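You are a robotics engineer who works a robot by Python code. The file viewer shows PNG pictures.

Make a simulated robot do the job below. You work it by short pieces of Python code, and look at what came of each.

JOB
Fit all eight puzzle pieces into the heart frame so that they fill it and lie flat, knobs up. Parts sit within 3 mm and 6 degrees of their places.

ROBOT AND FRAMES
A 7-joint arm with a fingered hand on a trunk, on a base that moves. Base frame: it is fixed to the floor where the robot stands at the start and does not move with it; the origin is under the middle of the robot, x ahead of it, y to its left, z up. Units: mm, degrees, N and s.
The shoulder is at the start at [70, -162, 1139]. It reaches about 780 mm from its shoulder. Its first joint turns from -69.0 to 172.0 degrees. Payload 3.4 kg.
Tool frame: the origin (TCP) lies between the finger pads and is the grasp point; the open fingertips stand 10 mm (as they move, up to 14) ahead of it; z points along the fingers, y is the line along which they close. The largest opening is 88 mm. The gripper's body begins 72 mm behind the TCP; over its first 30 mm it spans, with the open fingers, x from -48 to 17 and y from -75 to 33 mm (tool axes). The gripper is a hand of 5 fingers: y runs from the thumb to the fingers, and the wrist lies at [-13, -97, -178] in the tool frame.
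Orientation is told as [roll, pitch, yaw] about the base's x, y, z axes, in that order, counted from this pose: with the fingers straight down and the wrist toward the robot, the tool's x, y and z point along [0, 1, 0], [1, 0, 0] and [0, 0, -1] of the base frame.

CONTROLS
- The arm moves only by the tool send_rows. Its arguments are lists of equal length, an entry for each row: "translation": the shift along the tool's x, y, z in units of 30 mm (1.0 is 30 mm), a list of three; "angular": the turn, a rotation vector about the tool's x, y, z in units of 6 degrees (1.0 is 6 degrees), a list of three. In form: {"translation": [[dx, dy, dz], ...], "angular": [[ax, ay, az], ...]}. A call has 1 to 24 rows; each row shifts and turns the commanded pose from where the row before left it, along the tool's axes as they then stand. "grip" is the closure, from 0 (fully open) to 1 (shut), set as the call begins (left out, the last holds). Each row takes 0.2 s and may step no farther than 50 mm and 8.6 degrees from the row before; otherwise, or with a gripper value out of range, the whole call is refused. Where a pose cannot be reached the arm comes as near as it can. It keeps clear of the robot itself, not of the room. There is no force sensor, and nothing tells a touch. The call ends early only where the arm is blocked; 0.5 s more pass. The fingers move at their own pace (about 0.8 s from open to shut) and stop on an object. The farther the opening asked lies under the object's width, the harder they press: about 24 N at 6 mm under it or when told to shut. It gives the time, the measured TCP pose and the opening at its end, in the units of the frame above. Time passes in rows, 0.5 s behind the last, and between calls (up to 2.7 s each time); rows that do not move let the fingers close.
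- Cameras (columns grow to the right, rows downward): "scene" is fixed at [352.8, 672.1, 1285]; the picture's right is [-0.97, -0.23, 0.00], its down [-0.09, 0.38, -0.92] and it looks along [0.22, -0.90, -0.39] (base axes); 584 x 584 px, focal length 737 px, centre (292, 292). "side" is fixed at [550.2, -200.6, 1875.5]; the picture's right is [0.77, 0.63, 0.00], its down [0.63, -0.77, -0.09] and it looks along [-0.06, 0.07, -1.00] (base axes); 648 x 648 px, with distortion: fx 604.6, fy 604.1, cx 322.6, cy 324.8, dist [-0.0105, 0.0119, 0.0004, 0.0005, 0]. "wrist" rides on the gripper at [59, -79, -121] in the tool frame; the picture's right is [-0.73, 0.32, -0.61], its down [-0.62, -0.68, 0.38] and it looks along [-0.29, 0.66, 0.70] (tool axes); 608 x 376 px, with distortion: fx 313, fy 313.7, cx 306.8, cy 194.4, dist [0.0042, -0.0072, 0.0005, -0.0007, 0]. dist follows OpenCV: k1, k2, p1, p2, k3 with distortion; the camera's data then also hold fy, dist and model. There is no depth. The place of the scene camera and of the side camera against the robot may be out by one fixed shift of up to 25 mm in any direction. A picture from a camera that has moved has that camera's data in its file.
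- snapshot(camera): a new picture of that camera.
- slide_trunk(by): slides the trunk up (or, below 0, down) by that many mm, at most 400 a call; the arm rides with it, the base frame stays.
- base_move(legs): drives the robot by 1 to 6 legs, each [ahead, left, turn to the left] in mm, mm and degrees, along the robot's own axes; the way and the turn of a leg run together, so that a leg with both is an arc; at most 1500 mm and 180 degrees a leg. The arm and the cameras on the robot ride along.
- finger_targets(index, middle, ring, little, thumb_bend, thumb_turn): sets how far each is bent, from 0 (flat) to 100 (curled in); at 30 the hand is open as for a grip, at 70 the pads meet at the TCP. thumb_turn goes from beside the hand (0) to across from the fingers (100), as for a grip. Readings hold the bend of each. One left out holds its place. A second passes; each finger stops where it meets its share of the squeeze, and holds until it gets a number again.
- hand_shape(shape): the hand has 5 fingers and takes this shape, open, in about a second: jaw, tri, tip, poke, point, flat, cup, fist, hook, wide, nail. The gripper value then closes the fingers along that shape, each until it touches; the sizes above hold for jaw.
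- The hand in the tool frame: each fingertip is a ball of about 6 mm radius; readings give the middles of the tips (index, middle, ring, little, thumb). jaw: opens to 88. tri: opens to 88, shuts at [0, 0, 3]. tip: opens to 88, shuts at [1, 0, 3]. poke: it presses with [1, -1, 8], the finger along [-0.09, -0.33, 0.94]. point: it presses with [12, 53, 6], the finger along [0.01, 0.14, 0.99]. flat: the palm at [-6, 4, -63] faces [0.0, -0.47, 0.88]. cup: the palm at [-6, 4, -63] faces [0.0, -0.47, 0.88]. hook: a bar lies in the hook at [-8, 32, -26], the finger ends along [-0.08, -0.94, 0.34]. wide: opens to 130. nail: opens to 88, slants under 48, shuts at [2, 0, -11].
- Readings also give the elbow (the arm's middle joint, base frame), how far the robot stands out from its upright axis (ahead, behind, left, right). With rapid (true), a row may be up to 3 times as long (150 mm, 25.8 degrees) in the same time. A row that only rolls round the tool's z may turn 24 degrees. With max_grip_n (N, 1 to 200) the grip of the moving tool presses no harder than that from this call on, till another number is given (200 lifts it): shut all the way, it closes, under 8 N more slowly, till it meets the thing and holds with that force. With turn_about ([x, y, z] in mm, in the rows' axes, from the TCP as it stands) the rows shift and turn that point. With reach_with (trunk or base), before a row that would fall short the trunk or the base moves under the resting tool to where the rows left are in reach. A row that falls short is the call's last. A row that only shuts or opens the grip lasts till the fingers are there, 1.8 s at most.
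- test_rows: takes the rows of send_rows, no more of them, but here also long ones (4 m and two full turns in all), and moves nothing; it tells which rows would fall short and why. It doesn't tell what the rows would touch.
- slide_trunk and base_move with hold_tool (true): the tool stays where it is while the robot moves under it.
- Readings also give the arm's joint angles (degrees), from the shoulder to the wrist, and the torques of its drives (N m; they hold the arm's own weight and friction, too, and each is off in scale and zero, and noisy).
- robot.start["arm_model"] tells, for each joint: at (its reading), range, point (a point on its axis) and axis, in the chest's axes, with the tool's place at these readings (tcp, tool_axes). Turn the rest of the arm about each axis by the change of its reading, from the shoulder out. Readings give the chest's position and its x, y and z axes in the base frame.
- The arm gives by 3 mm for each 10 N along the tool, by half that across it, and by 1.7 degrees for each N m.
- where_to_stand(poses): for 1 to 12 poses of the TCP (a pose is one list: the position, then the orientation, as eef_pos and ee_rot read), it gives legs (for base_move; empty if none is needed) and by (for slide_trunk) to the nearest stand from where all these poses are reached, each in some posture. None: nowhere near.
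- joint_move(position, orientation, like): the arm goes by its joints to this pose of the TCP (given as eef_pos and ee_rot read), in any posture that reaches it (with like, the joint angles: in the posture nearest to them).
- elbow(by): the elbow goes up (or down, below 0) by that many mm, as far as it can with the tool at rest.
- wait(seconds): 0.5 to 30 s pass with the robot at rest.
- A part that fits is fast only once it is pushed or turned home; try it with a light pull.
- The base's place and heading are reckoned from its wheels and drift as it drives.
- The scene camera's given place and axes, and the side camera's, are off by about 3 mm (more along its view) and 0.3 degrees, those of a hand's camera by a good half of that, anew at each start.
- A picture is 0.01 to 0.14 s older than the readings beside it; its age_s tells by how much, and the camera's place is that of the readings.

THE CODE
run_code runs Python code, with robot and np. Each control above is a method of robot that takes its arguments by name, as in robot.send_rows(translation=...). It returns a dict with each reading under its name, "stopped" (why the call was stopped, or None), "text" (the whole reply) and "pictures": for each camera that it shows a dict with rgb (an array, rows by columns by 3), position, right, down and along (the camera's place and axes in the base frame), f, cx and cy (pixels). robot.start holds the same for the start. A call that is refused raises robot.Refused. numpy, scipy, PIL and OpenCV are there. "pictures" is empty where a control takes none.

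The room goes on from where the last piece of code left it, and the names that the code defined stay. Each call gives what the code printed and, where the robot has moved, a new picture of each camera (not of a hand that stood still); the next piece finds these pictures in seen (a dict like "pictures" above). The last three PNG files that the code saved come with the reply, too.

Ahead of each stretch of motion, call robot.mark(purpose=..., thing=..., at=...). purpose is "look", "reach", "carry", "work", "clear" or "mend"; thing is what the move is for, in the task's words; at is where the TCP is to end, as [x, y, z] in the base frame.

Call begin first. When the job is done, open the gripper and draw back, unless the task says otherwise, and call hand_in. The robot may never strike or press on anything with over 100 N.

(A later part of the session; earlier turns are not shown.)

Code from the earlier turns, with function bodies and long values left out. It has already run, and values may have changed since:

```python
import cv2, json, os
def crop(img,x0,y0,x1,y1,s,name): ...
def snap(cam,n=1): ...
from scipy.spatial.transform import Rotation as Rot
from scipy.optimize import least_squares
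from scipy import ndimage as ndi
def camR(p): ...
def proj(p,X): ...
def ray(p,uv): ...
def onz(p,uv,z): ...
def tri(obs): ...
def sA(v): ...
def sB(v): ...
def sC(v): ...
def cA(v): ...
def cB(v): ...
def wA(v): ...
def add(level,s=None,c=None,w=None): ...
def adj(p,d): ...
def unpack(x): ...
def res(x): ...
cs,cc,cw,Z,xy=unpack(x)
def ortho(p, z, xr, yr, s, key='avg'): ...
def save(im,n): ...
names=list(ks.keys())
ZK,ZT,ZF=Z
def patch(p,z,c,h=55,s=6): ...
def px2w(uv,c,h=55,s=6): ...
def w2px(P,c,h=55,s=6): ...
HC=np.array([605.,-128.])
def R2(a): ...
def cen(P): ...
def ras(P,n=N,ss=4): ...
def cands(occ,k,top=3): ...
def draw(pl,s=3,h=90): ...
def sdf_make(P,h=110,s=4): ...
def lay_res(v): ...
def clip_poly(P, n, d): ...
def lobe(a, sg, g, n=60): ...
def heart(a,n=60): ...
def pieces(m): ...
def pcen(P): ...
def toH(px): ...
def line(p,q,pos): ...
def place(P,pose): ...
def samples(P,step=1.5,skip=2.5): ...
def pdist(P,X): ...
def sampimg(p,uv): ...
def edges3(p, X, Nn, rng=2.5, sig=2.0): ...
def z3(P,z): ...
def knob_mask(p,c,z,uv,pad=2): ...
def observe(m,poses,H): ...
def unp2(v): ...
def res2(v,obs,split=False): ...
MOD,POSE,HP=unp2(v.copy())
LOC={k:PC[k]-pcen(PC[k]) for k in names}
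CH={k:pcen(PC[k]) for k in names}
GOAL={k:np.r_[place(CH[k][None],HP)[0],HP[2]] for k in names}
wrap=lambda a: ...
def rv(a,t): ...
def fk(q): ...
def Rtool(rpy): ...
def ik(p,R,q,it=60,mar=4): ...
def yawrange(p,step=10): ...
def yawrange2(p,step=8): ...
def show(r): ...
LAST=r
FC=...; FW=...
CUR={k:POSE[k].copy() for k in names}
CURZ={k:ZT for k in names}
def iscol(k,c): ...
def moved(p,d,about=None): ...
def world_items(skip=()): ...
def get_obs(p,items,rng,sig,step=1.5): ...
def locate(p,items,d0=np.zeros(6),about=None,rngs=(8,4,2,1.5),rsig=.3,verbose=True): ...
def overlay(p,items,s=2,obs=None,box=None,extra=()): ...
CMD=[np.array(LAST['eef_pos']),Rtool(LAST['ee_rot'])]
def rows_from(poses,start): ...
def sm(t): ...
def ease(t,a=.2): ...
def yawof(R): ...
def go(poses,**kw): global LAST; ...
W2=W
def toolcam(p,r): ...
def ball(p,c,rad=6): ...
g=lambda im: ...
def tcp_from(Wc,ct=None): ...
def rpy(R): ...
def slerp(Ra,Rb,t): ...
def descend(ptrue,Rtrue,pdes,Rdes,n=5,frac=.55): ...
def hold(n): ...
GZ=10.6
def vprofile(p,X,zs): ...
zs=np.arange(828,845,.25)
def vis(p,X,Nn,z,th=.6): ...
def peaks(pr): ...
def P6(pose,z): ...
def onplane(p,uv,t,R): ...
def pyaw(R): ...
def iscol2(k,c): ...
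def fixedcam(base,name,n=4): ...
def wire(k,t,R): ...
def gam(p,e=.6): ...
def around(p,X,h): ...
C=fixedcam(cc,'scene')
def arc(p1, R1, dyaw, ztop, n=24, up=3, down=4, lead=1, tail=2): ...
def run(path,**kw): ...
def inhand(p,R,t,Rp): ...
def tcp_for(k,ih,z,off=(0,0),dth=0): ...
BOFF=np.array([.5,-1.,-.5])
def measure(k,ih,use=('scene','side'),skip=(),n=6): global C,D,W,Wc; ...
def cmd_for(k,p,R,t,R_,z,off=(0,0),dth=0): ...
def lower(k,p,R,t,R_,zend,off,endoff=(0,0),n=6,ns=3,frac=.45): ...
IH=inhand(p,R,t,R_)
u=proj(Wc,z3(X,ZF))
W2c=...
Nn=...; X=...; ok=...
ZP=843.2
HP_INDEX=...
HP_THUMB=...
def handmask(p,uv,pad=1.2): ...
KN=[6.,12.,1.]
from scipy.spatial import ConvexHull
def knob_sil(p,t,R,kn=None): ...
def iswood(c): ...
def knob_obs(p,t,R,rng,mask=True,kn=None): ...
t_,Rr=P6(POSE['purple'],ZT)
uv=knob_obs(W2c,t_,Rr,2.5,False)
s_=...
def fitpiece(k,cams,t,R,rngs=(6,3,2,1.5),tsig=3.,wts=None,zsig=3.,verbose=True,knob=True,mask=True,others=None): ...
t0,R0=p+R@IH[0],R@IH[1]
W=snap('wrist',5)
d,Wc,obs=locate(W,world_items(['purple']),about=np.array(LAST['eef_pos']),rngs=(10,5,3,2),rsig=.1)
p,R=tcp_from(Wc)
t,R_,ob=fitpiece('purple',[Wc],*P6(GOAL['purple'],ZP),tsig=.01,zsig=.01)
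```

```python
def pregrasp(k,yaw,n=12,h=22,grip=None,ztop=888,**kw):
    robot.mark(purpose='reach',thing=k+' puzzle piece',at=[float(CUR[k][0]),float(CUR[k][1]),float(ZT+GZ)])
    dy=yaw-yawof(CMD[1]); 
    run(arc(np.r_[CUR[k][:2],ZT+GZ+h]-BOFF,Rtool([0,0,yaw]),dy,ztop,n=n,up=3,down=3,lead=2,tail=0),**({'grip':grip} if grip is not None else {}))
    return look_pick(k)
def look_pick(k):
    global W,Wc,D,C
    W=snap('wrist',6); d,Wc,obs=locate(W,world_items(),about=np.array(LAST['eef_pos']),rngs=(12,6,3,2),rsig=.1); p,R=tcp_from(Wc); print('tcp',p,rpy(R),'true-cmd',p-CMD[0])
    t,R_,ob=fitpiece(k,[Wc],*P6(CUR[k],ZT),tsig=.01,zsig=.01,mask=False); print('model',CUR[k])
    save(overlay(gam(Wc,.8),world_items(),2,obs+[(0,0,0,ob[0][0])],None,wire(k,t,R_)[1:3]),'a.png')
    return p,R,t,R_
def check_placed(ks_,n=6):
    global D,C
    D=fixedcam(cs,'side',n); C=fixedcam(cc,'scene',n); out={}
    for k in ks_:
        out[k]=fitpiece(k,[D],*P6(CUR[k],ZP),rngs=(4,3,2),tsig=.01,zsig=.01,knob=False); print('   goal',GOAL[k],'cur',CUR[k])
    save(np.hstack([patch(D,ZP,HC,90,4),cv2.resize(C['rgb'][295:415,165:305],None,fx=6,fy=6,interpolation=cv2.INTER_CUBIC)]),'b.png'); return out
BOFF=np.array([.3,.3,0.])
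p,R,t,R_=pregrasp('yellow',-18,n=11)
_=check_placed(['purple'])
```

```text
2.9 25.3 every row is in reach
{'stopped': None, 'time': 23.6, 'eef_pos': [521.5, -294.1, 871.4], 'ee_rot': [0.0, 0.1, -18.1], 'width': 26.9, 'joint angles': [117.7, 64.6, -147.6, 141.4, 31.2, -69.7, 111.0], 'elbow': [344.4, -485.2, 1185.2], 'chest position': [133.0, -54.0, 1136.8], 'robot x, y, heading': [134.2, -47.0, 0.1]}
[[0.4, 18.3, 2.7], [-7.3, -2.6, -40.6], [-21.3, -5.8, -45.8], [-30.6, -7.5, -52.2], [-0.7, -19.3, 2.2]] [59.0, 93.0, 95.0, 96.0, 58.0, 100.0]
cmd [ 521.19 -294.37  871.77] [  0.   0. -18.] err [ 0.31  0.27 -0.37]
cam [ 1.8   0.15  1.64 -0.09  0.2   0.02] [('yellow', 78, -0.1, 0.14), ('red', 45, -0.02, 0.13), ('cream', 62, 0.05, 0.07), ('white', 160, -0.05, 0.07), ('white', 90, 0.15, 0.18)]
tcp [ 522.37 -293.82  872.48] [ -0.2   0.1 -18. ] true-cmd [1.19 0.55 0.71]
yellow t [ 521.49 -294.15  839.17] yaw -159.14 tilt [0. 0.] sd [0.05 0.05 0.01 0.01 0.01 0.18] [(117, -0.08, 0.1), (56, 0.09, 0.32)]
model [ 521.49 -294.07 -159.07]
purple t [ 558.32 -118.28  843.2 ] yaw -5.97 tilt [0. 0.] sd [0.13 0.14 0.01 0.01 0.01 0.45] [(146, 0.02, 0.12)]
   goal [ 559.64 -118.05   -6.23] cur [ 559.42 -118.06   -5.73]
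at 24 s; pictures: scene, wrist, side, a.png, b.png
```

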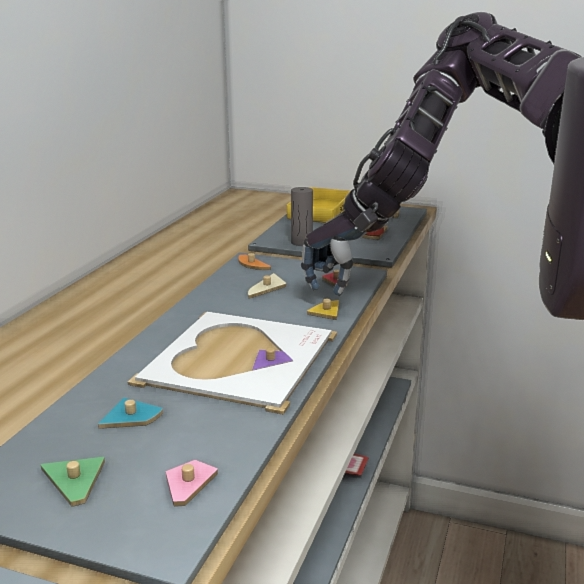

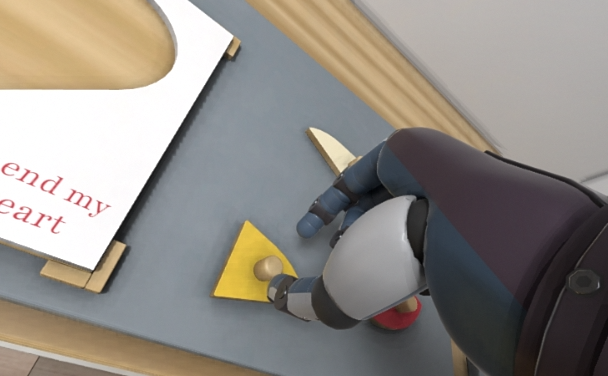

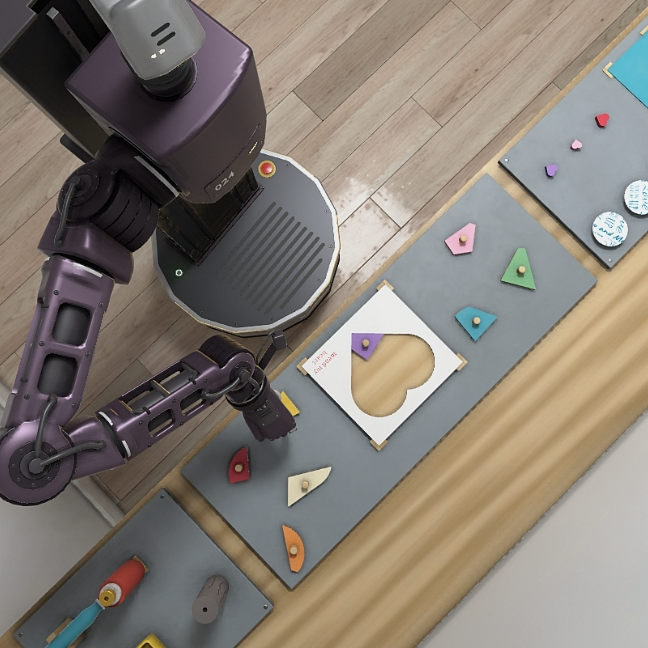

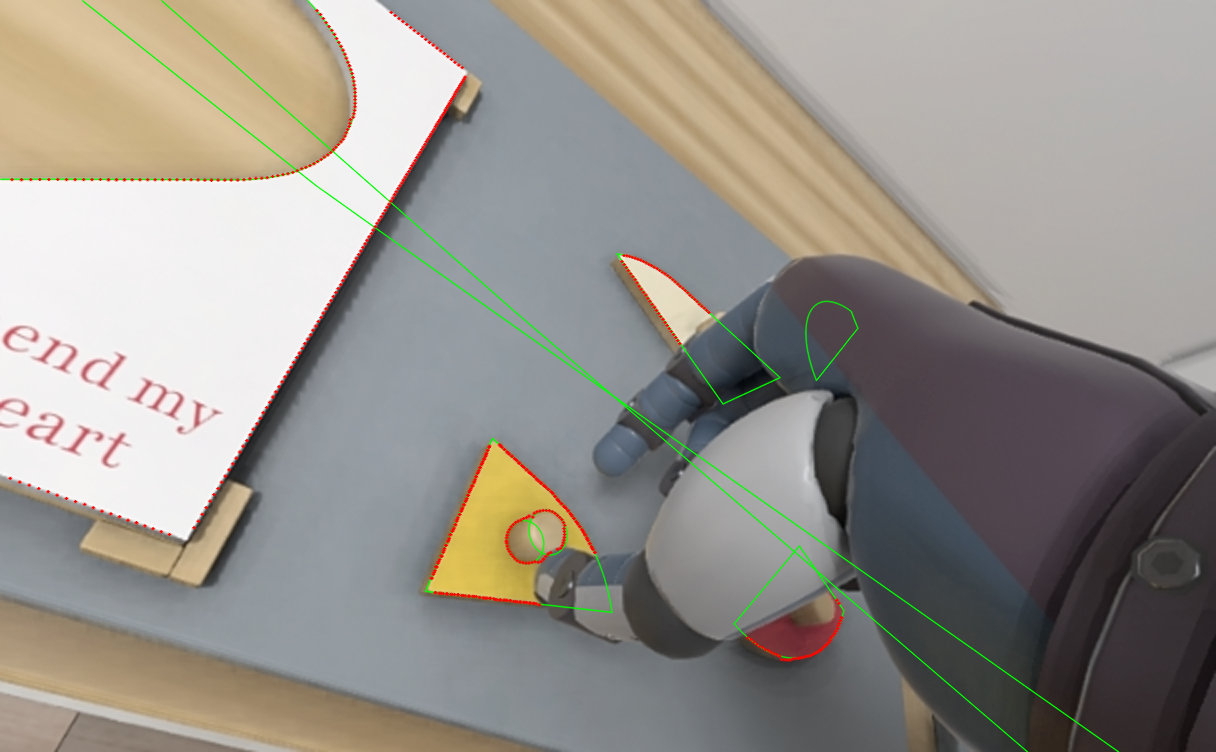

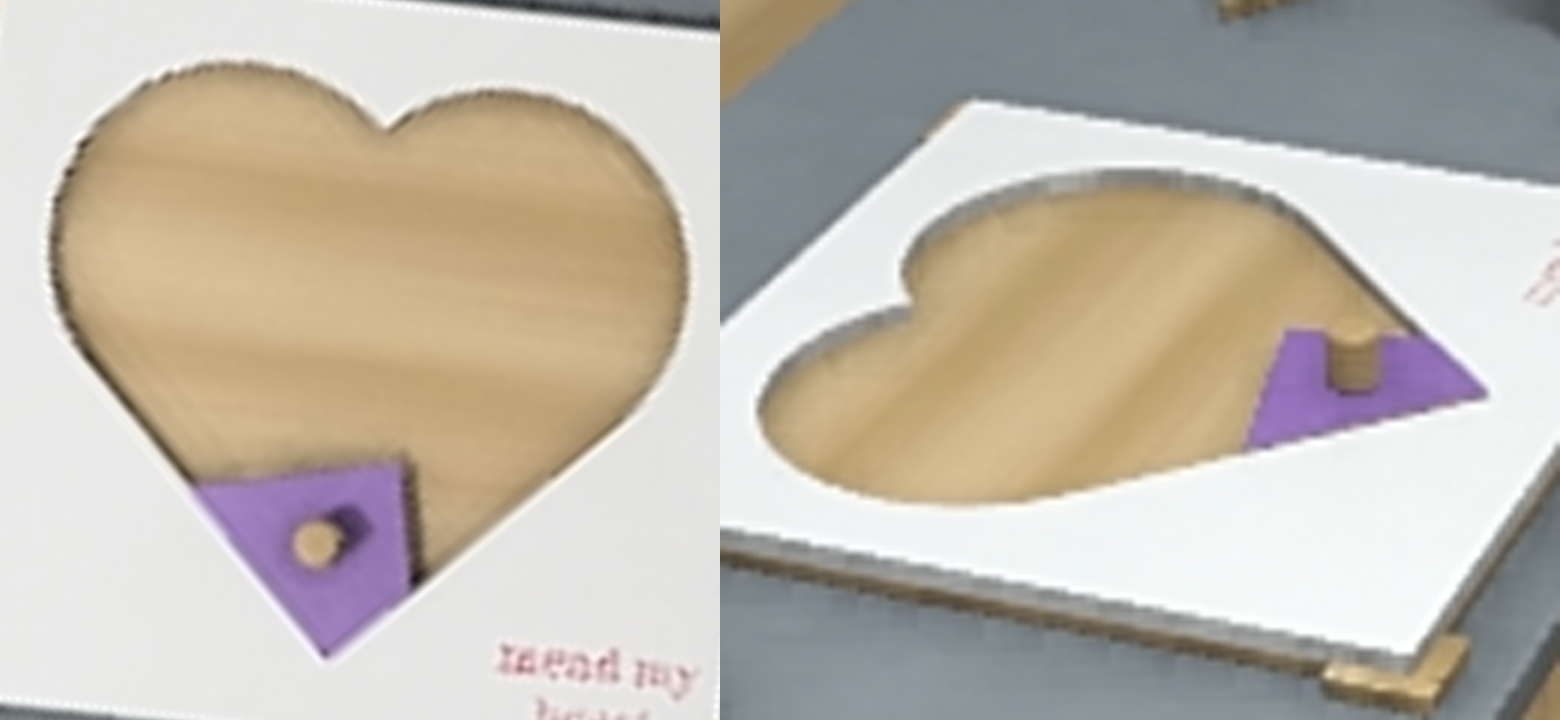

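```python
FLOC=np.array([[FW[0],FW[2]],[FW[1],FW[2]],[FW[1],FW[3]],[FW[0],FW[3]]])@R2(FW[4]).T
def frame_fit(p,H=None):
    H=np.array(HP if H is None else H,float)
    for rng in(2,1.5):
        obs=get_obs(p,[('white',place(FLOC,H),ZF,1)],rng,1.5,1.)
        Q=onz(p,obs[0][3],ZF)[:,:2]; sc=obs[0][4]
        s_=least_squares(lambda h:pdist(place(FLOC,h),Q)*sc/.3,H,loss='cauchy'); H=s_.x
    return H,len(Q)
cs_=dict(cs); cc_=dict(cc)
F0s=frame_fit(cs_)[0];F0c=frame_fit(cc_)[0]
print(HP,F0s,F0c); print(frame_fit(D),frame_fit(C))
a=patch(cs,ZF,HC,115,4).astype(float); b=patch(D,ZF,HC,115,4).astype(float); save(np.clip(128+(b-a)*1.5,0,255).astype(np.uint8),'a.png')
```

```text
[ 596.25 -126.62   -6.23] [ 596.31 -126.64   -6.2 ] [ 596.2  -126.58   -6.27]
(array([ 596.03, -126.57,   -6.21]), 753) (array([ 596.04, -126.54,   -6.27]), 753)
at 24 s; pictures: a.png
```

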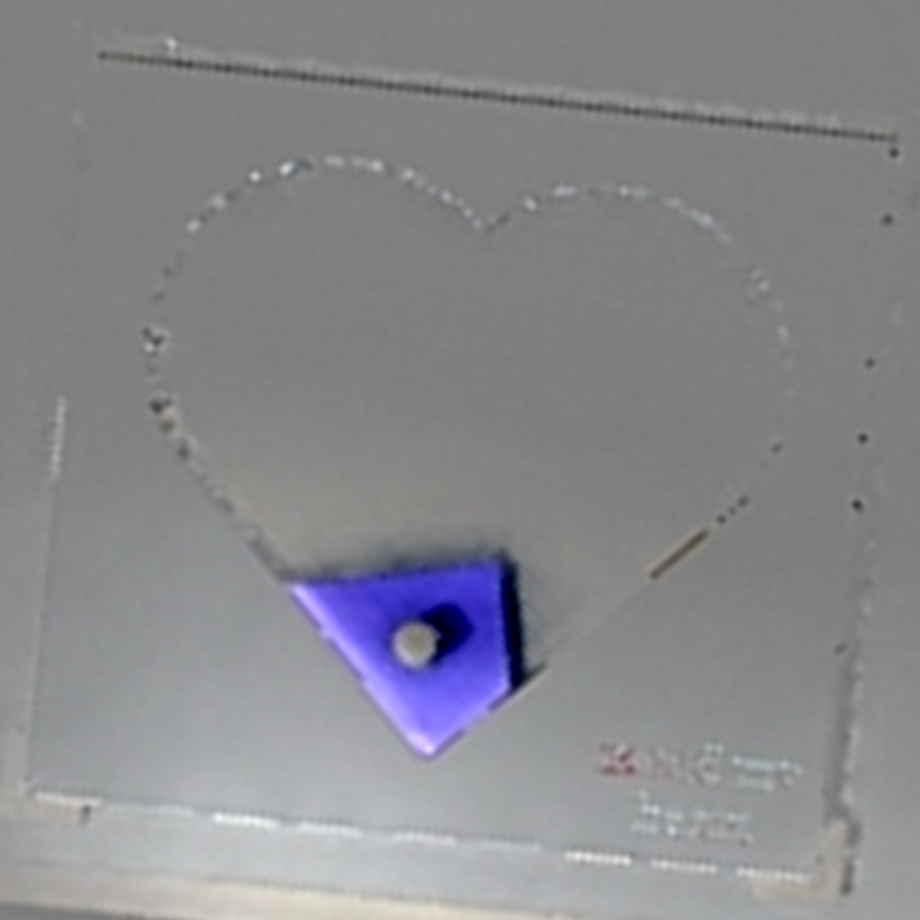

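```python
HP0=HP.copy()
def update_frame(Dp):
    global HP,FC,GOAL
    h,n=frame_fit(Dp); 
    if n>400:
        HP=HP0+(h-F0s); FC=place(FLOC,HP); GOAL={k:np.r_[place(CH[k][None],HP)[0],HP[2]] for k in names}
    print('frame',HP,n)
update_frame(D); CUR['purple']=np.array([558.8,-118.1,-5.9])
KOFF=np.array([.3,1.5,0])
def grasp(k,p,R,t,yaw,force=12):
    global W,Wc
    Rd=Rtool([0,0,yaw]); pd=np.r_[t[:2],ZT+GZ]-Rd@KOFF
    run(descend(p,R,pd,Rd,n=4,frac=.7))
    W=snap('wrist',4); d,Wc,obs=locate(W,world_items(),about=np.array(LAST['eef_pos']),rngs=(10,5,3,2),rsig=.1); p,R=tcp_from(Wc); e=pd-p; print('at knob',p,rpy(R),'err',e)
    if np.linalg.norm(e)>3: raise Exception('off')
    e=e*.7 if np.linalg.norm(e)>.8 else e*0
    go([(CMD[0]+e,CMD[1].copy())]*4,grip=1.0,max_grip_n=force)
    W=snap('wrist',6); d,Wc,obs=locate(W,world_items([k]),about=np.array(LAST['eef_pos']),rngs=(10,5,3,2),rsig=.1); p,R=tcp_from(Wc); print('closed',p,rpy(R))
    t,R_,ob=fitpiece(k,[Wc],*P6(CUR[k],ZT+.2),tsig=1.5,zsig=.3); print('in hand',inhand(p,R,t,R_)[0])
    save(overlay(gam(Wc,.7),[],6,[(0,0,0,ob[0][0])],(190,175,370,345),wire(k,t,R_)[:3]),'a.png')
    return p,R,t,R_
p,R,t,R_=grasp('yellow',p,R,t,-18)
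```

```text
frame [ 595.97 -126.55   -6.25] 753
0.1 8.1 every row is in reach
{'stopped': None, 'time': 24.9, 'eef_pos': [517.5, -296.2, 848.9], 'ee_rot': [0.0, 0.0, -18.0], 'width': 26.9, 'joint angles': [107.1, 67.1, -140.1, 140.2, 27.2, -71.4, 109.4], 'elbow': [344.3, -490.7, 1154.7], 'chest position': [132.8, -54.0, 1134.8], 'robot x, y, heading': [134.2, -47.0, 0.1]}
[[0.4, 18.3, 2.7], [-7.3, -2.6, -40.6], [-21.3, -5.8, -45.8], [-30.6, -7.5, -52.2], [-0.7, -19.3, 2.2]] [59.0, 93.0, 95.0, 96.0, 58.0, 100.0]
cmd [ 518.78 -294.52  849.05] [  0.2  -0.1 -18. ] err [-1.28 -1.68 -0.15]
cam [ 3.2   0.99  0.48 -0.05  0.05  0.15] [('yellow', 73, -0.16, 0.2), ('red', 36, 0.04, 0.14), ('cream', 63, 0.11, 0.11), ('white', 143, -0.04, 0.07), ('white', 74, 0.03, 0.14)]
at knob [ 519.3  -294.5   850.58] [ -0.2   -0.01 -17.92] err [ 0.67  0.53 -0.81]
{'stopped': None, 'time': 27.0, 'eef_pos': [519.1, -295.1, 849.1], 'ee_rot': [0.0, 0.0, -18.1], 'width': 9.1, 'joint angles': [106.7, 66.8, -140.0, 140.0, 26.9, -71.4, 109.8], 'elbow': [339.4, -490.6, 1156.5], 'chest position': [132.8, -53.8, 1134.9], 'robot x, y, heading': [134.2, -47.0, 0.1]}
[[1.7, 8.1, 3.5], [-6.5, -3.0, -46.9], [-20.0, -5.6, -52.1], [-30.0, -5.7, -57.2], [-0.3, -10.3, 1.6]] [68.0, 99.0, 99.0, 100.0, 65.0, 100.0]
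cmd [ 519.26 -294.15  848.48] [  0.2  -0.1 -18. ] err [-0.16 -0.95  0.62]
cam [ 1.41  0.32  1.16 -0.1   0.07  0.04] [('red', 38, 0.16, 0.22), ('cream', 63, 0.09, 0.09), ('white', 142, -0.04, 0.09), ('white', 74, 0.06, 0.17)]
closed [ 519.6  -293.83  849.59] [ -0.17  -0.02 -17.96]
yellow t [ 520.09 -293.32  839.32] yaw -149.41 tilt [0.67 1.08] sd [0.13 0.16 0.26 0.46 0.38 0.26] [(90, -0.02, 0.07), (32, 0.08, 0.16)]
in hand [ 0.66  0.3  10.27]
at 27 s; pictures: scene, wrist, side, a.png
```

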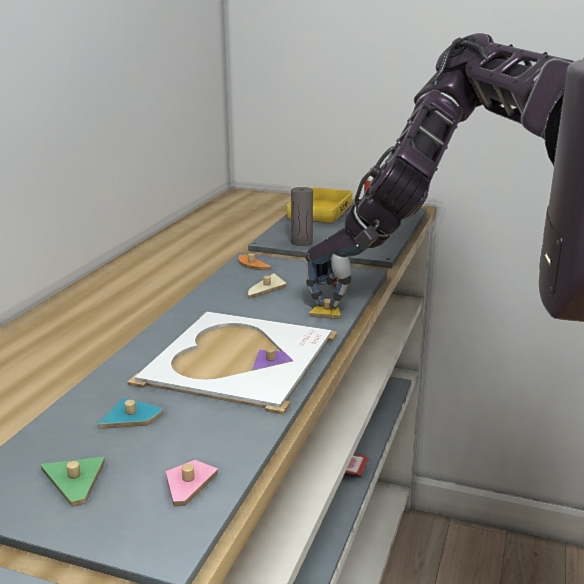

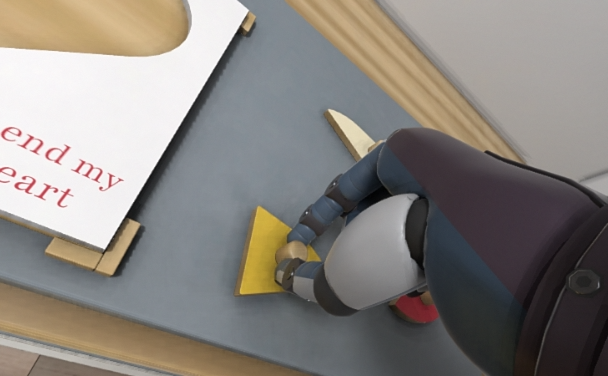

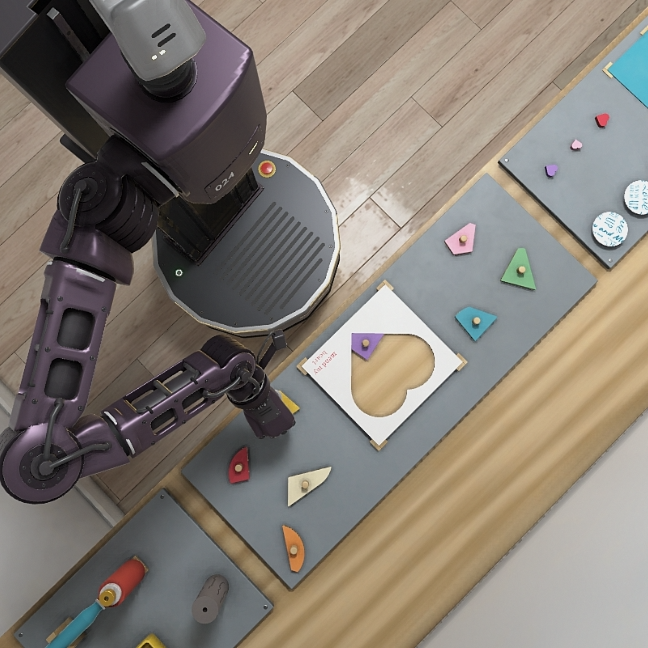

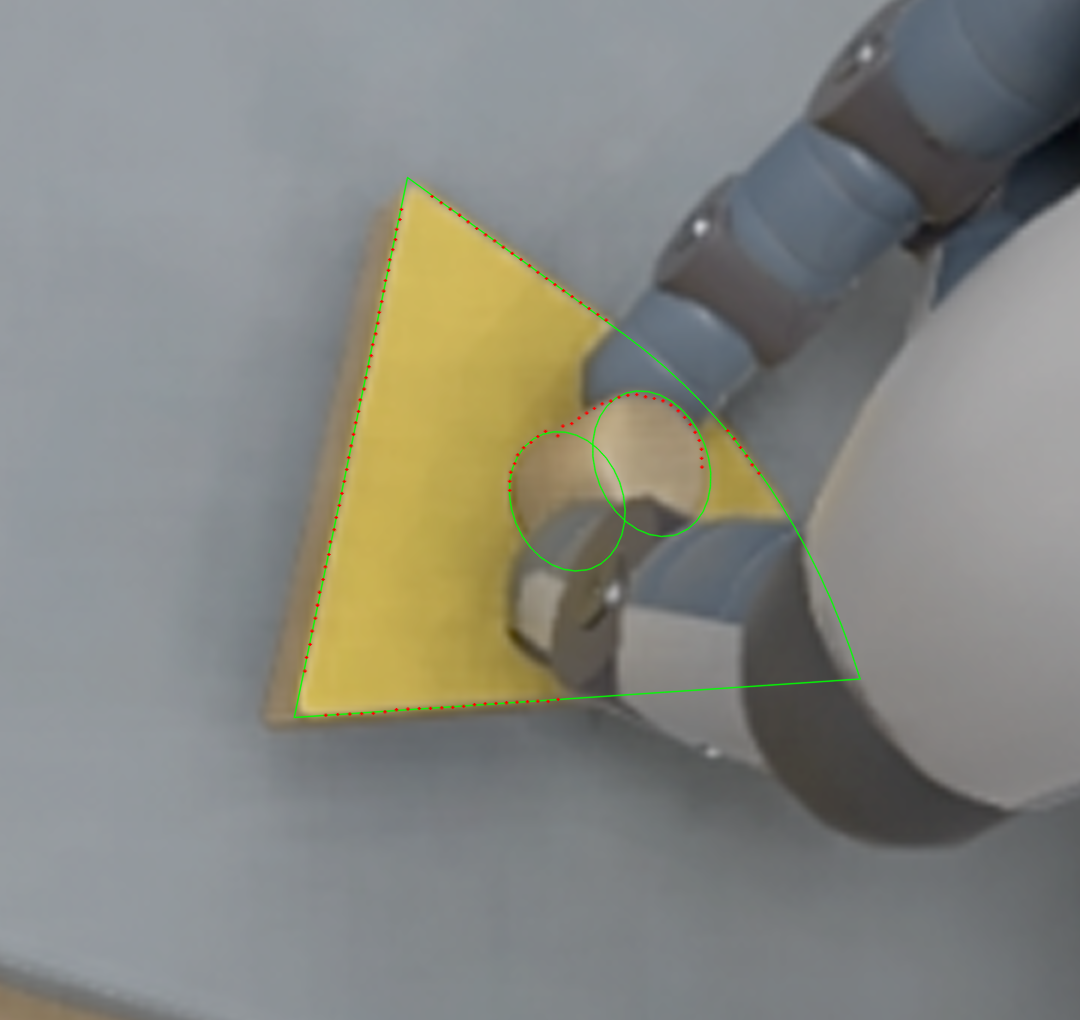

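```python
def overlay(p,items,s=2,obs=None,box=None,extra=()):
    im=cv2.resize(p['rgb'],None,fx=s,fy=s,interpolation=cv2.INTER_CUBIC)
    for P3 in [z3(P,z) for k,P,z,sg in items]+list(extra):
        P3=np.concatenate([np.linspace(a,b,6 if len(P3)>8 else 20) for a,b in zip(P3,np.roll(P3,-1,0))]); c=(P3-p['position'])@camR(p).T
        ok=(c[:,2]>20)&(np.hypot(c[:,0],c[:,1])<1.3*c[:,2]); u=np.round((proj(p,P3)*s-.5)*8)
        for i in range(len(u)-1):
            if ok[i] and ok[i+1]: cv2.line(im,tuple(u[i].astype(int)),tuple(u[i+1].astype(int)),(0,255,0),1,cv2.LINE_AA,3)
    for o in obs or []:
        for u in o[3]: cv2.circle(im,tuple(np.round((u*s-.5)*8).astype(int)),8,(255,0,0),-1,cv2.LINE_AA,3)
    return im if box is None else im[box[1]*s:box[3]*s,box[0]*s:box[2]*s]
def measure(k,ih,use=('scene','side'),n=6,zsig=.5,rngs=(7,4,2,1.5)):
    global W,Wc,C,D
    W=snap('wrist',n); d,Wc,obs=locate(W,world_items([k]),about=np.array(LAST['eef_pos']),rngs=(10,5,3,2),rsig=.1); p,R=tcp_from(Wc); print('tcp',p,rpy(R),'true-cmd',p-CMD[0])
    C=fixedcam(cc,'scene'); D=fixedcam(cs,'side'); t0,R0=p+R@ih[0],R@ih[1]; print('predicted',t0,round(pyaw(R0),2))
    fitpiece(k,[Wc],t0,R0,tsig=1.5,zsig=zsig,rngs=rngs)
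    cams=[Wc]+[{'scene':C,'side':D}[u] for u in use]
    t,R_,ob=fitpiece(k,cams,t0,R0,wts=[1]+[.5]*len(use),tsig=1.5,zsig=zsig,rngs=rngs); print('goal',GOAL[k],'in hand',inhand(p,R,t,R_)[0])
    it=world_items([k])
    save(overlay(gam(Wc,.8),it,4,obs+[(0,0,0,ob[0][0])],(140,110,420,376),wire(k,t,R_)[:2]),'a.png')
    save(np.hstack([overlay(gam(c,.8),it,8,[(0,0,0,o[0]) for cam,o in zip(cams,ob) if cam is c],around(c,t,40),wire(k,t,R_)[:1]) for c in(C,D)]),'b.png')
    return p,R,t,R_
def carry(k,ih,sign=None,n=24,off=(0,0),h=9,ztop=888,down=5,tail=3):
    pd,Rd=tcp_for(k,ih,ZP+h,off); dy=wrap(yawof(Rd)-yawof(CMD[1]))
    if sign is not None and dy*sign<0: dy+=360*sign
    print(pd,rpy(Rd),dy); robot.mark(purpose='carry',thing=k+' puzzle piece',at=[float(v) for v in pd-[0,0,h]])
    run(arc(pd-BOFF,Rd,dy,ztop,n=n,down=down,tail=tail))
BOFF=np.array([.5,.4,.7])
IH=inhand(p,R,t,R_); carry('yellow',IH,1,n=23,off=(.5,-1.5),tail=2)
p,R,t,R_=measure('yellow',IH)
```

```text
[616.24 -75.81 862.47] [ -0.48  -1.25 125.21] 143.2092063277879
9.0 19.1 every row is in reach
{'stopped': None, 'time': 32.5, 'eef_pos': [614.3, -77.8, 862.8], 'ee_rot': [-0.3, -1.1, 125.4], 'width': 9.2, 'joint angles': [85.1, 25.6, -102.5, 73.6, 129.4, -69.5, -89.4], 'elbow': [492.1, -319.0, 1107.3], 'chest position': [134.9, -52.1, 1139.0], 'robot x, y, heading': [134.2, -47.0, 0.1]}
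[[1.7, 8.1, 3.5], [-7.8, -2.3, -49.4], [-21.4, -3.6, -55.8], [-30.9, -5.0, -59.9], [1.3, -10.3, 2.2]] [68.0, 100.0, 100.0, 100.0, 65.0, 100.0]
cmd [615.74 -76.21 861.77] [ -0.48  -1.25 125.21] err [-1.44 -1.59  1.03]
cam [ 2.16 -1.63  1.14  0.11 -0.29  0.03] [('purple', 99, 0.11, 0.15), ('teal', 55, 0.09, 0.15), ('white', 172, -0.02, 0.11), ('white', 109, 0.28, 0.28)]
tcp [615.79 -77.42 863.37] [ -0.69  -1.08 125.27] true-cmd [ 0.05 -1.22  1.61]
predicted [615.07 -77.33 853.1 ] -6.19
yellow t [614.42 -77.81 852.8 ] yaw -10.35 tilt [-1.5  -0.22] sd [0.08 0.31 0.43 0.48 0.49 0.3 ] [(79, -0.03, 0.05), (28, 0.13, 0.17)]
yellow t [614.43 -77.87 852.9 ] yaw -10.38 tilt [-1.59 -0.24] sd [0.06 0.11 0.14 0.36 0.32 0.23] [(80, -0.03, 0.05), (104, 0.05, 0.07), (65, 0.08, 0.1), (28, 0.12, 0.16)]
goal [614.97 -74.21  -6.25] in hand [ 1.5   0.22 10.47]
at 33 s; pictures: scene, wrist, side, a.png, b.png
```

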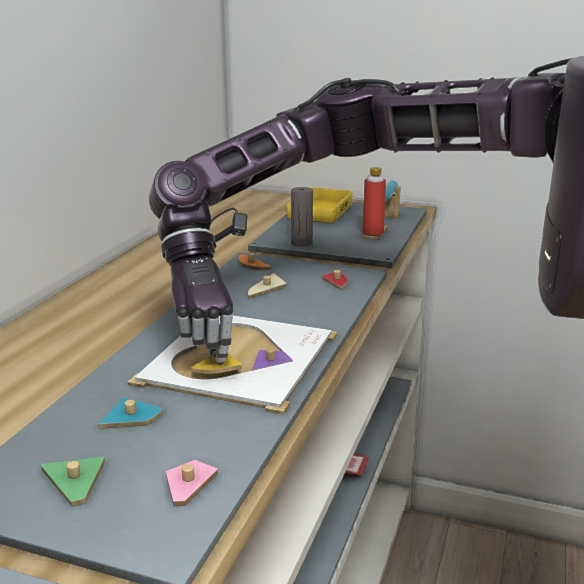

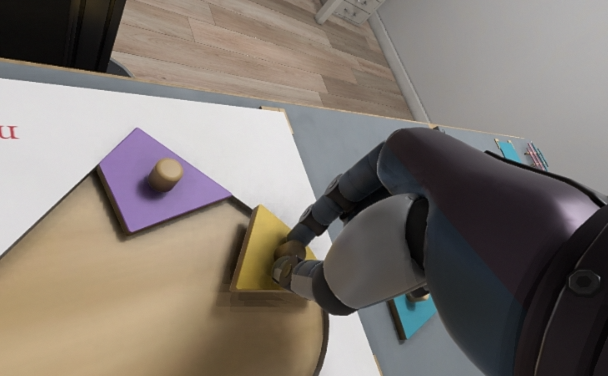

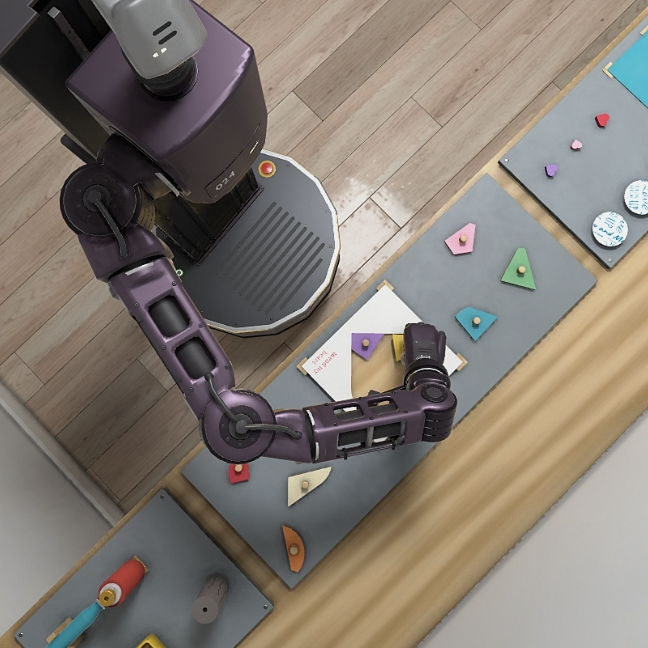

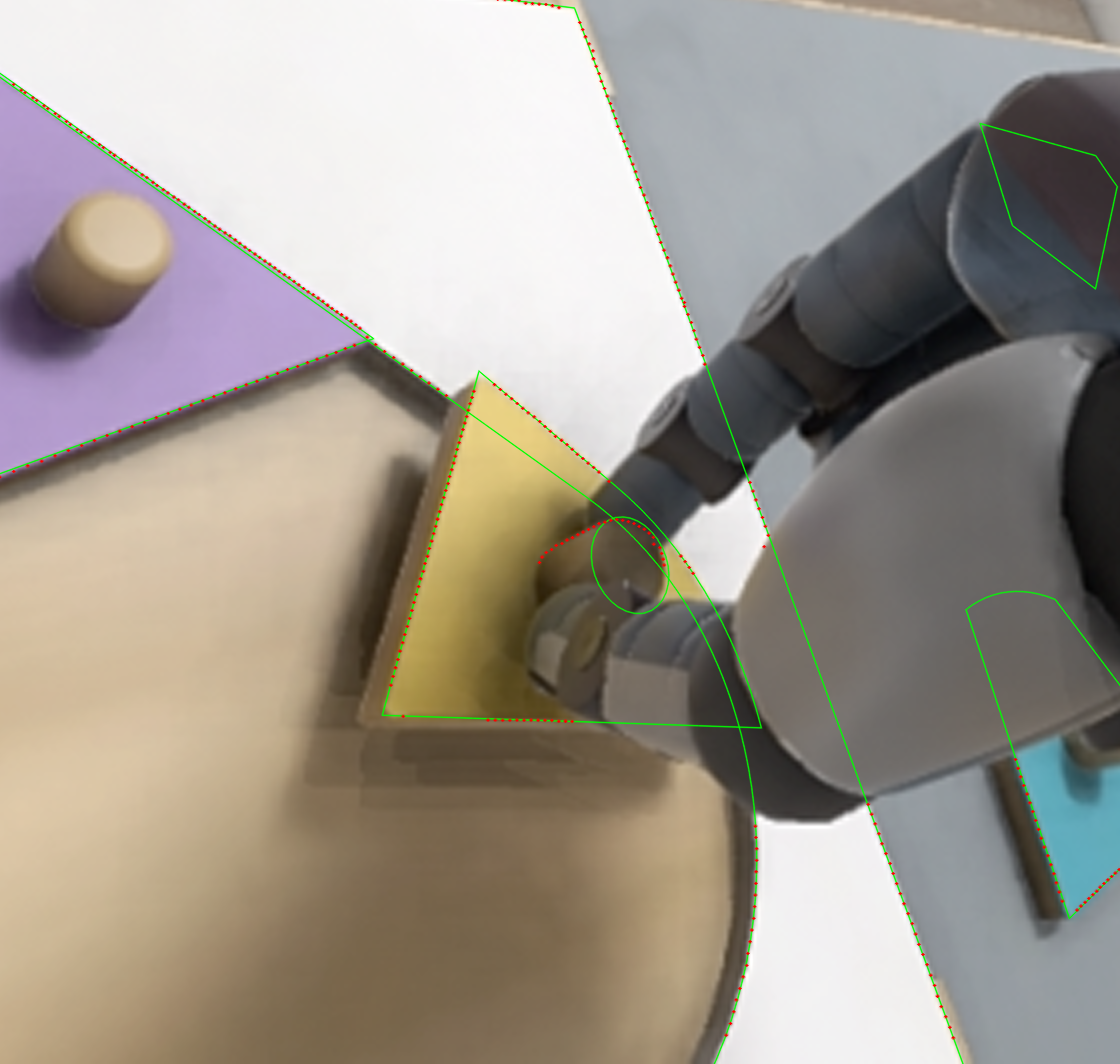

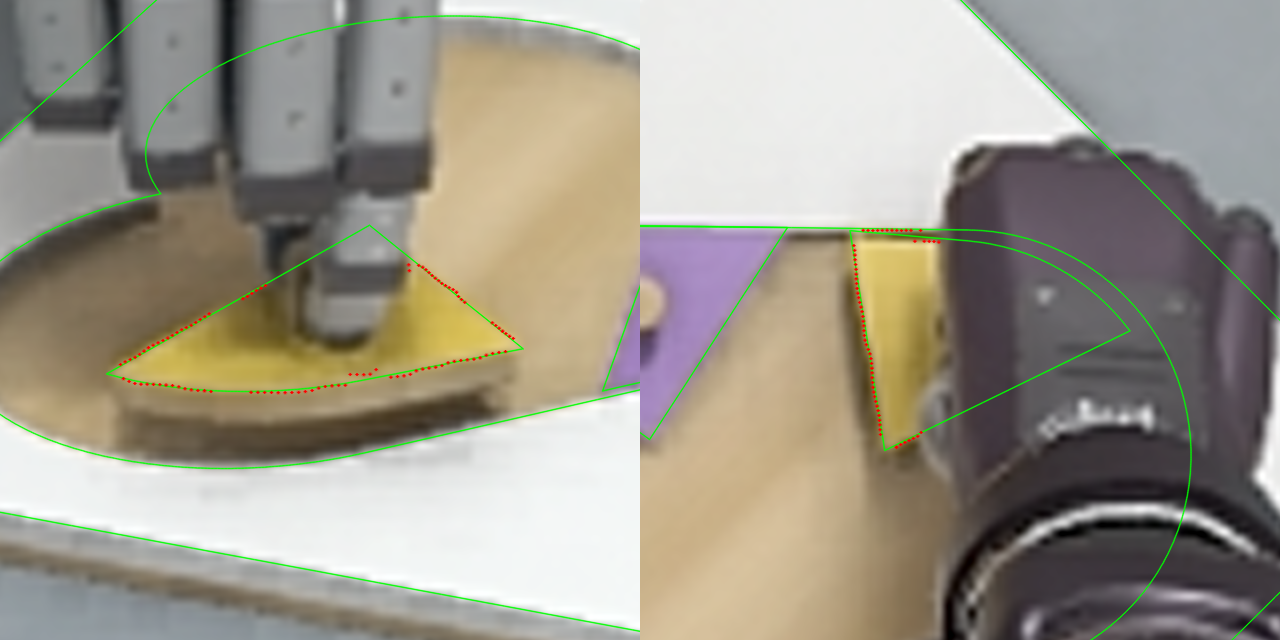

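```python
IH=inhand(p,R,t,R_)
run(lower('yellow',p,R,t,R_,ZP+.1,(.6,-2.),(0,0),n=5,ns=3,frac=.6))
p,R,t,R_=measure('yellow',IH)
_=fitpiece('yellow',[Wc,D],*P6(np.r_[t[:2],pyaw(R_)],ZP),wts=[1,.5],tsig=.01,zsig=.01)
```

```text
2.1 3.2 every row is in reach
{'stopped': None, 'time': 34.5, 'eef_pos': [614.6, -73.2, 853.6], 'ee_rot': [-1.1, -2.8, 129.3], 'width': 9.1, 'joint angles': [82.7, 23.5, -101.0, 69.2, 130.0, -72.8, -95.2], 'elbow': [495.2, -311.3, 1096.6], 'chest position': [134.7, -52.3, 1139.0], 'robot x, y, heading': [134.2, -47.0, 0.1]}
[[1.7, 8.1, 3.5], [-7.8, -2.3, -49.4], [-21.4, -3.6, -55.8], [-30.9, -5.0, -59.9], [3.1, -10.3, 1.8]] [68.0, 100.0, 100.0, 100.0, 65.0, 100.0]
cmd [616.31 -72.74 852.17] [ -1.2   -2.69 129.36] err [-1.71 -0.46  1.43]
cam [ 1.66 -2.02  1.09  0.01 -0.29 -0.13] [('purple', 95, 0.12, 0.19), ('teal', 53, 0.15, 0.17), ('white', 167, -0.05, 0.1), ('white', 129, 0.5, 0.5)]
tcp [616.72 -74.04 853.13] [ -1.31  -2.76 129.31] true-cmd [ 0.4  -1.31  0.96]
predicted [615.28 -74.28 842.66] -6.36
yellow t [614.68 -74.03 842.2 ] yaw -9.52 tilt [ 2.07 -0.85] sd [0.14 0.48 0.62 0.56 0.53 0.31] [(74, -0.03, 0.07), (30, 0.08, 0.16)]
yellow t [614.75 -74.59 842.84] yaw -9.56 tilt [ 1.32 -0.7 ] sd [0.07 0.16 0.18 0.45 0.36 0.22] [(74, -0.07, 0.11), (52, 0.05, 0.14), (62, -0.08, 0.08), (31, 0.07, 0.24)]
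goal [614.97 -74.21  -6.25] in hand [ 2.1   0.33 10.27]
yellow t [614.8  -75.11 843.2 ] yaw -9.73 tilt [-0. -0.] sd [0.07 0.07 0.01 0.01 0.01 0.21] [(73, -0.08, 0.12), (63, -0.09, 0.12), (31, 0.12, 0.35)]
at 35 s; pictures: scene, wrist, side, a.png, b.png
```

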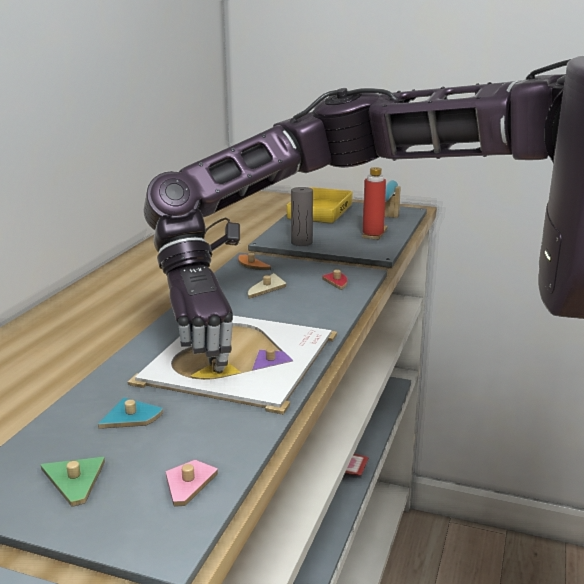

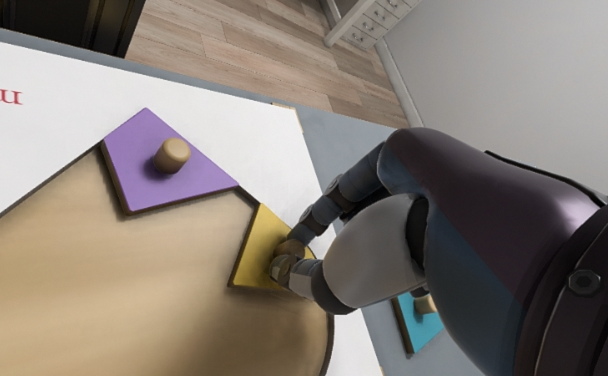

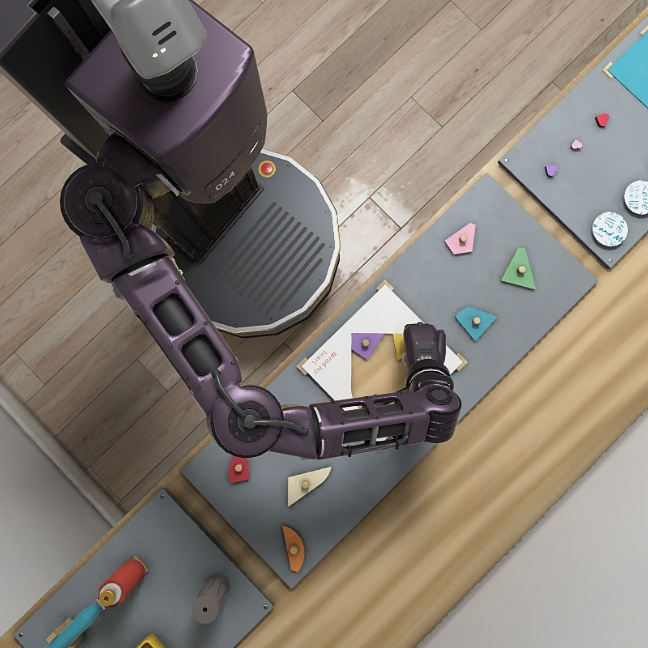

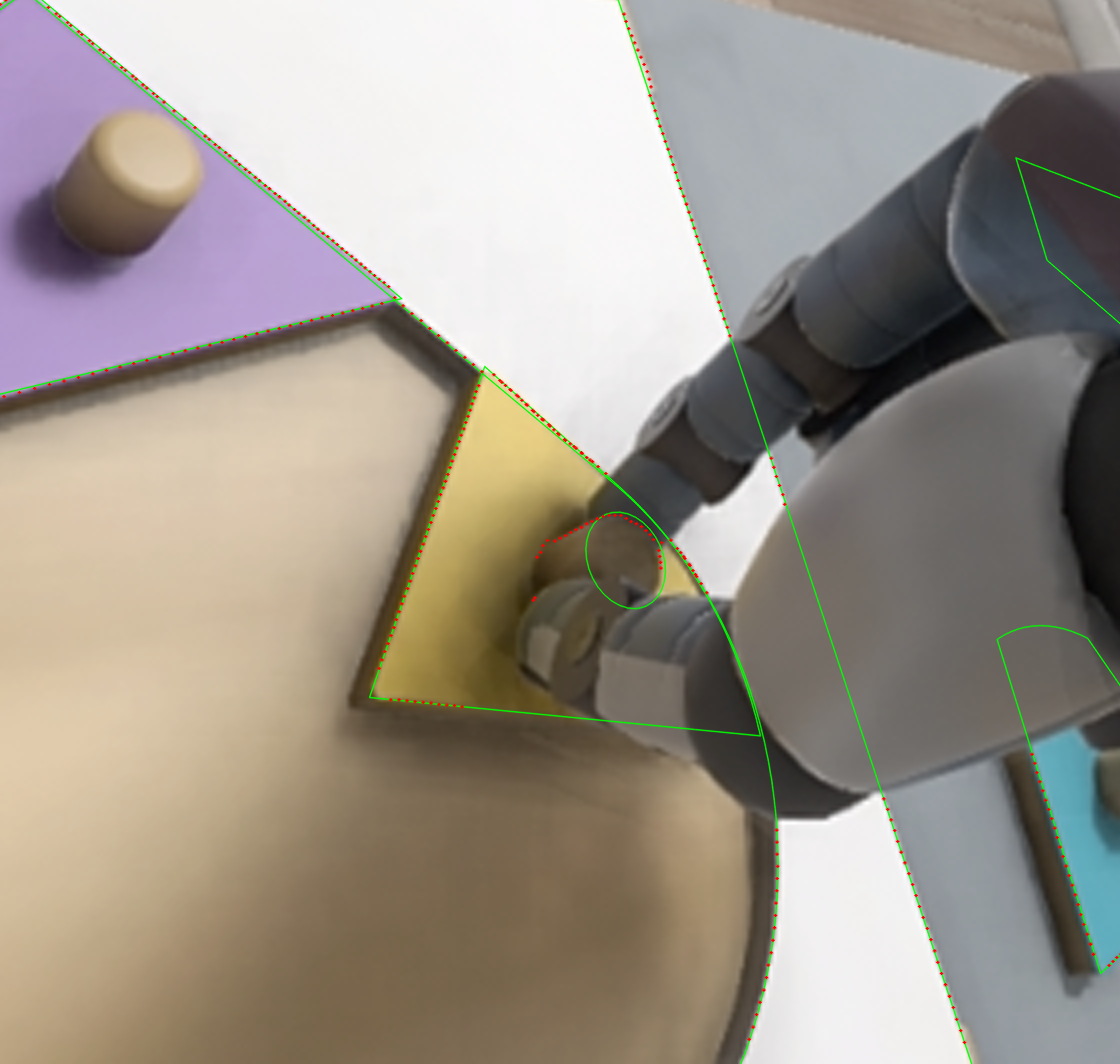

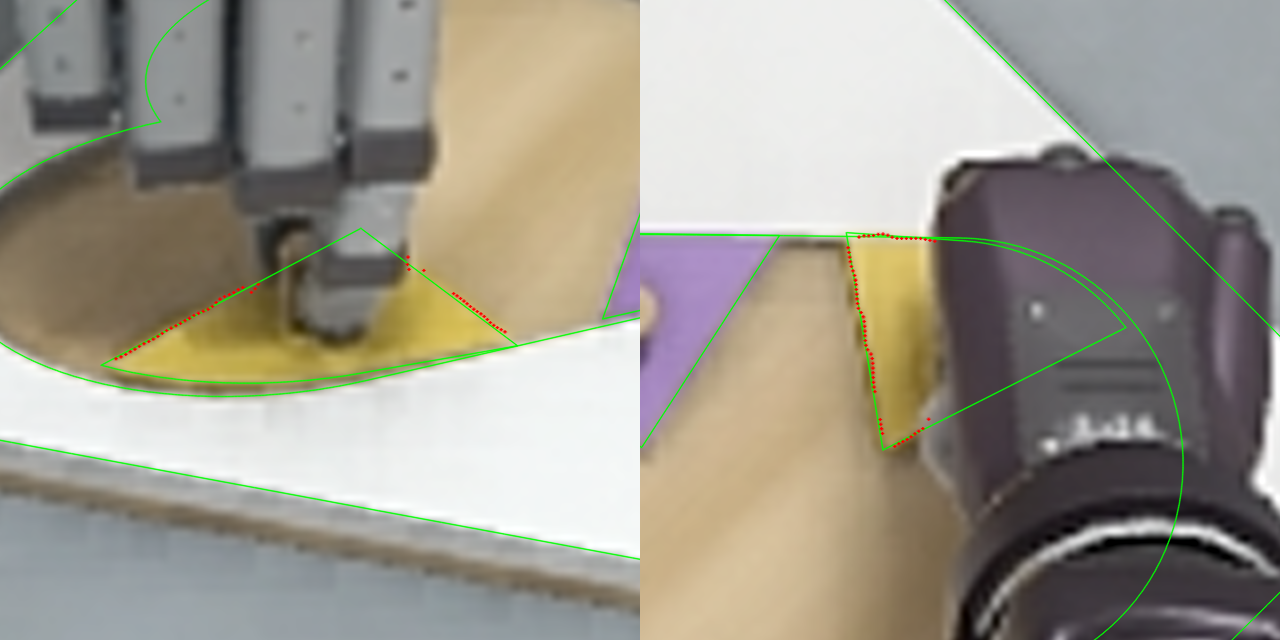

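```python
def adjust(k,t,R_,p,dxy,dth,dz=0,n=2,**kw):
    Rz=Rot.from_euler('z',dth,degrees=True).as_matrix(); v=p-t; tot=np.r_[dxy,dz]+Rz@v-v
    return run([(CMD[0]+tot*sm(i/n),slerp(CMD[1],Rz@CMD[1],sm(i/n))) for i in range(1,n+1)],**kw)
IH=inhand(p,R,t,R_)
adjust('yellow',t,R_,p,(-.1,1.2),3.8,.2,max_grip_n=6)
p,R,t,R_=measure('yellow',IH)
_=fitpiece('yellow',[Wc,D],*P6(np.r_[t[:2],pyaw(R_)],ZP),wts=[1,.5],tsig=.01,zsig=.01)
```

```text
1.9 0.7 every row is in reach
{'stopped': None, 'time': 35.4, 'eef_pos': [615.4, -71.3, 852.4], 'ee_rot': [-1.1, -3.0, 133.1], 'width': 10.0, 'joint angles': [82.4, 21.9, -100.5, 66.7, 129.9, -76.1, -98.5], 'elbow': [496.2, -301.4, 1092.3], 'chest position': [134.6, -52.3, 1139.0], 'robot x, y, heading': [134.2, -47.0, 0.1]}
[[0.8, 8.3, 3.7], [-7.8, -2.3, -49.4], [-21.4, -3.6, -55.8], [-30.9, -5.0, -59.9], [1.8, -11.2, 2.0]] [68.0, 100.0, 100.0, 100.0, 65.0, 100.0]
cmd [616.17 -71.41 852.37] [ -1.2   -2.69 133.16] err [-0.77  0.11  0.03]
cam [ 2.85 -1.73  1.43  0.06 -0.09 -0.02] [('purple', 94, 0.14, 0.18), ('teal', 71, 0.17, 0.19), ('white', 168, -0.04, 0.12), ('white', 129, 0.84, 0.84)]
tcp [616.26 -72.42 853.1 ] [ -1.31  -2.92 133.17] true-cmd [ 0.09 -1.02  0.73]
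predicted [614.31 -73.08 842.81] -5.71
yellow t [615.34 -72.84 842.73] yaw -7.11 tilt [ 0.26 -0.27] sd [0.12 0.34 0.42 0.57 0.48 0.27] [(74, -0.03, 0.06), (28, 0.18, 0.26)]
yellow t [615.38 -73.03 842.94] yaw -7.15 tilt [ 0.04 -0.24] sd [0.07 0.15 0.17 0.4  0.34 0.21] [(74, -0.03, 0.06), (53, 0.01, 0.03), (56, -0.14, 0.19), (28, 0.21, 0.25)]
goal [614.97 -74.21  -6.25] in hand [ 1.29 -0.36 10.13]
yellow t [615.43 -73.26 843.2 ] yaw -7.15 tilt [-0. -0.] sd [0.07 0.06 0.01 0.01 0.01 0.2 ] [(73, -0.09, 0.1), (60, -0.15, 0.2), (28, 0.21, 0.26)]
at 35 s; pictures: scene, wrist, side, a.png, b.png
```

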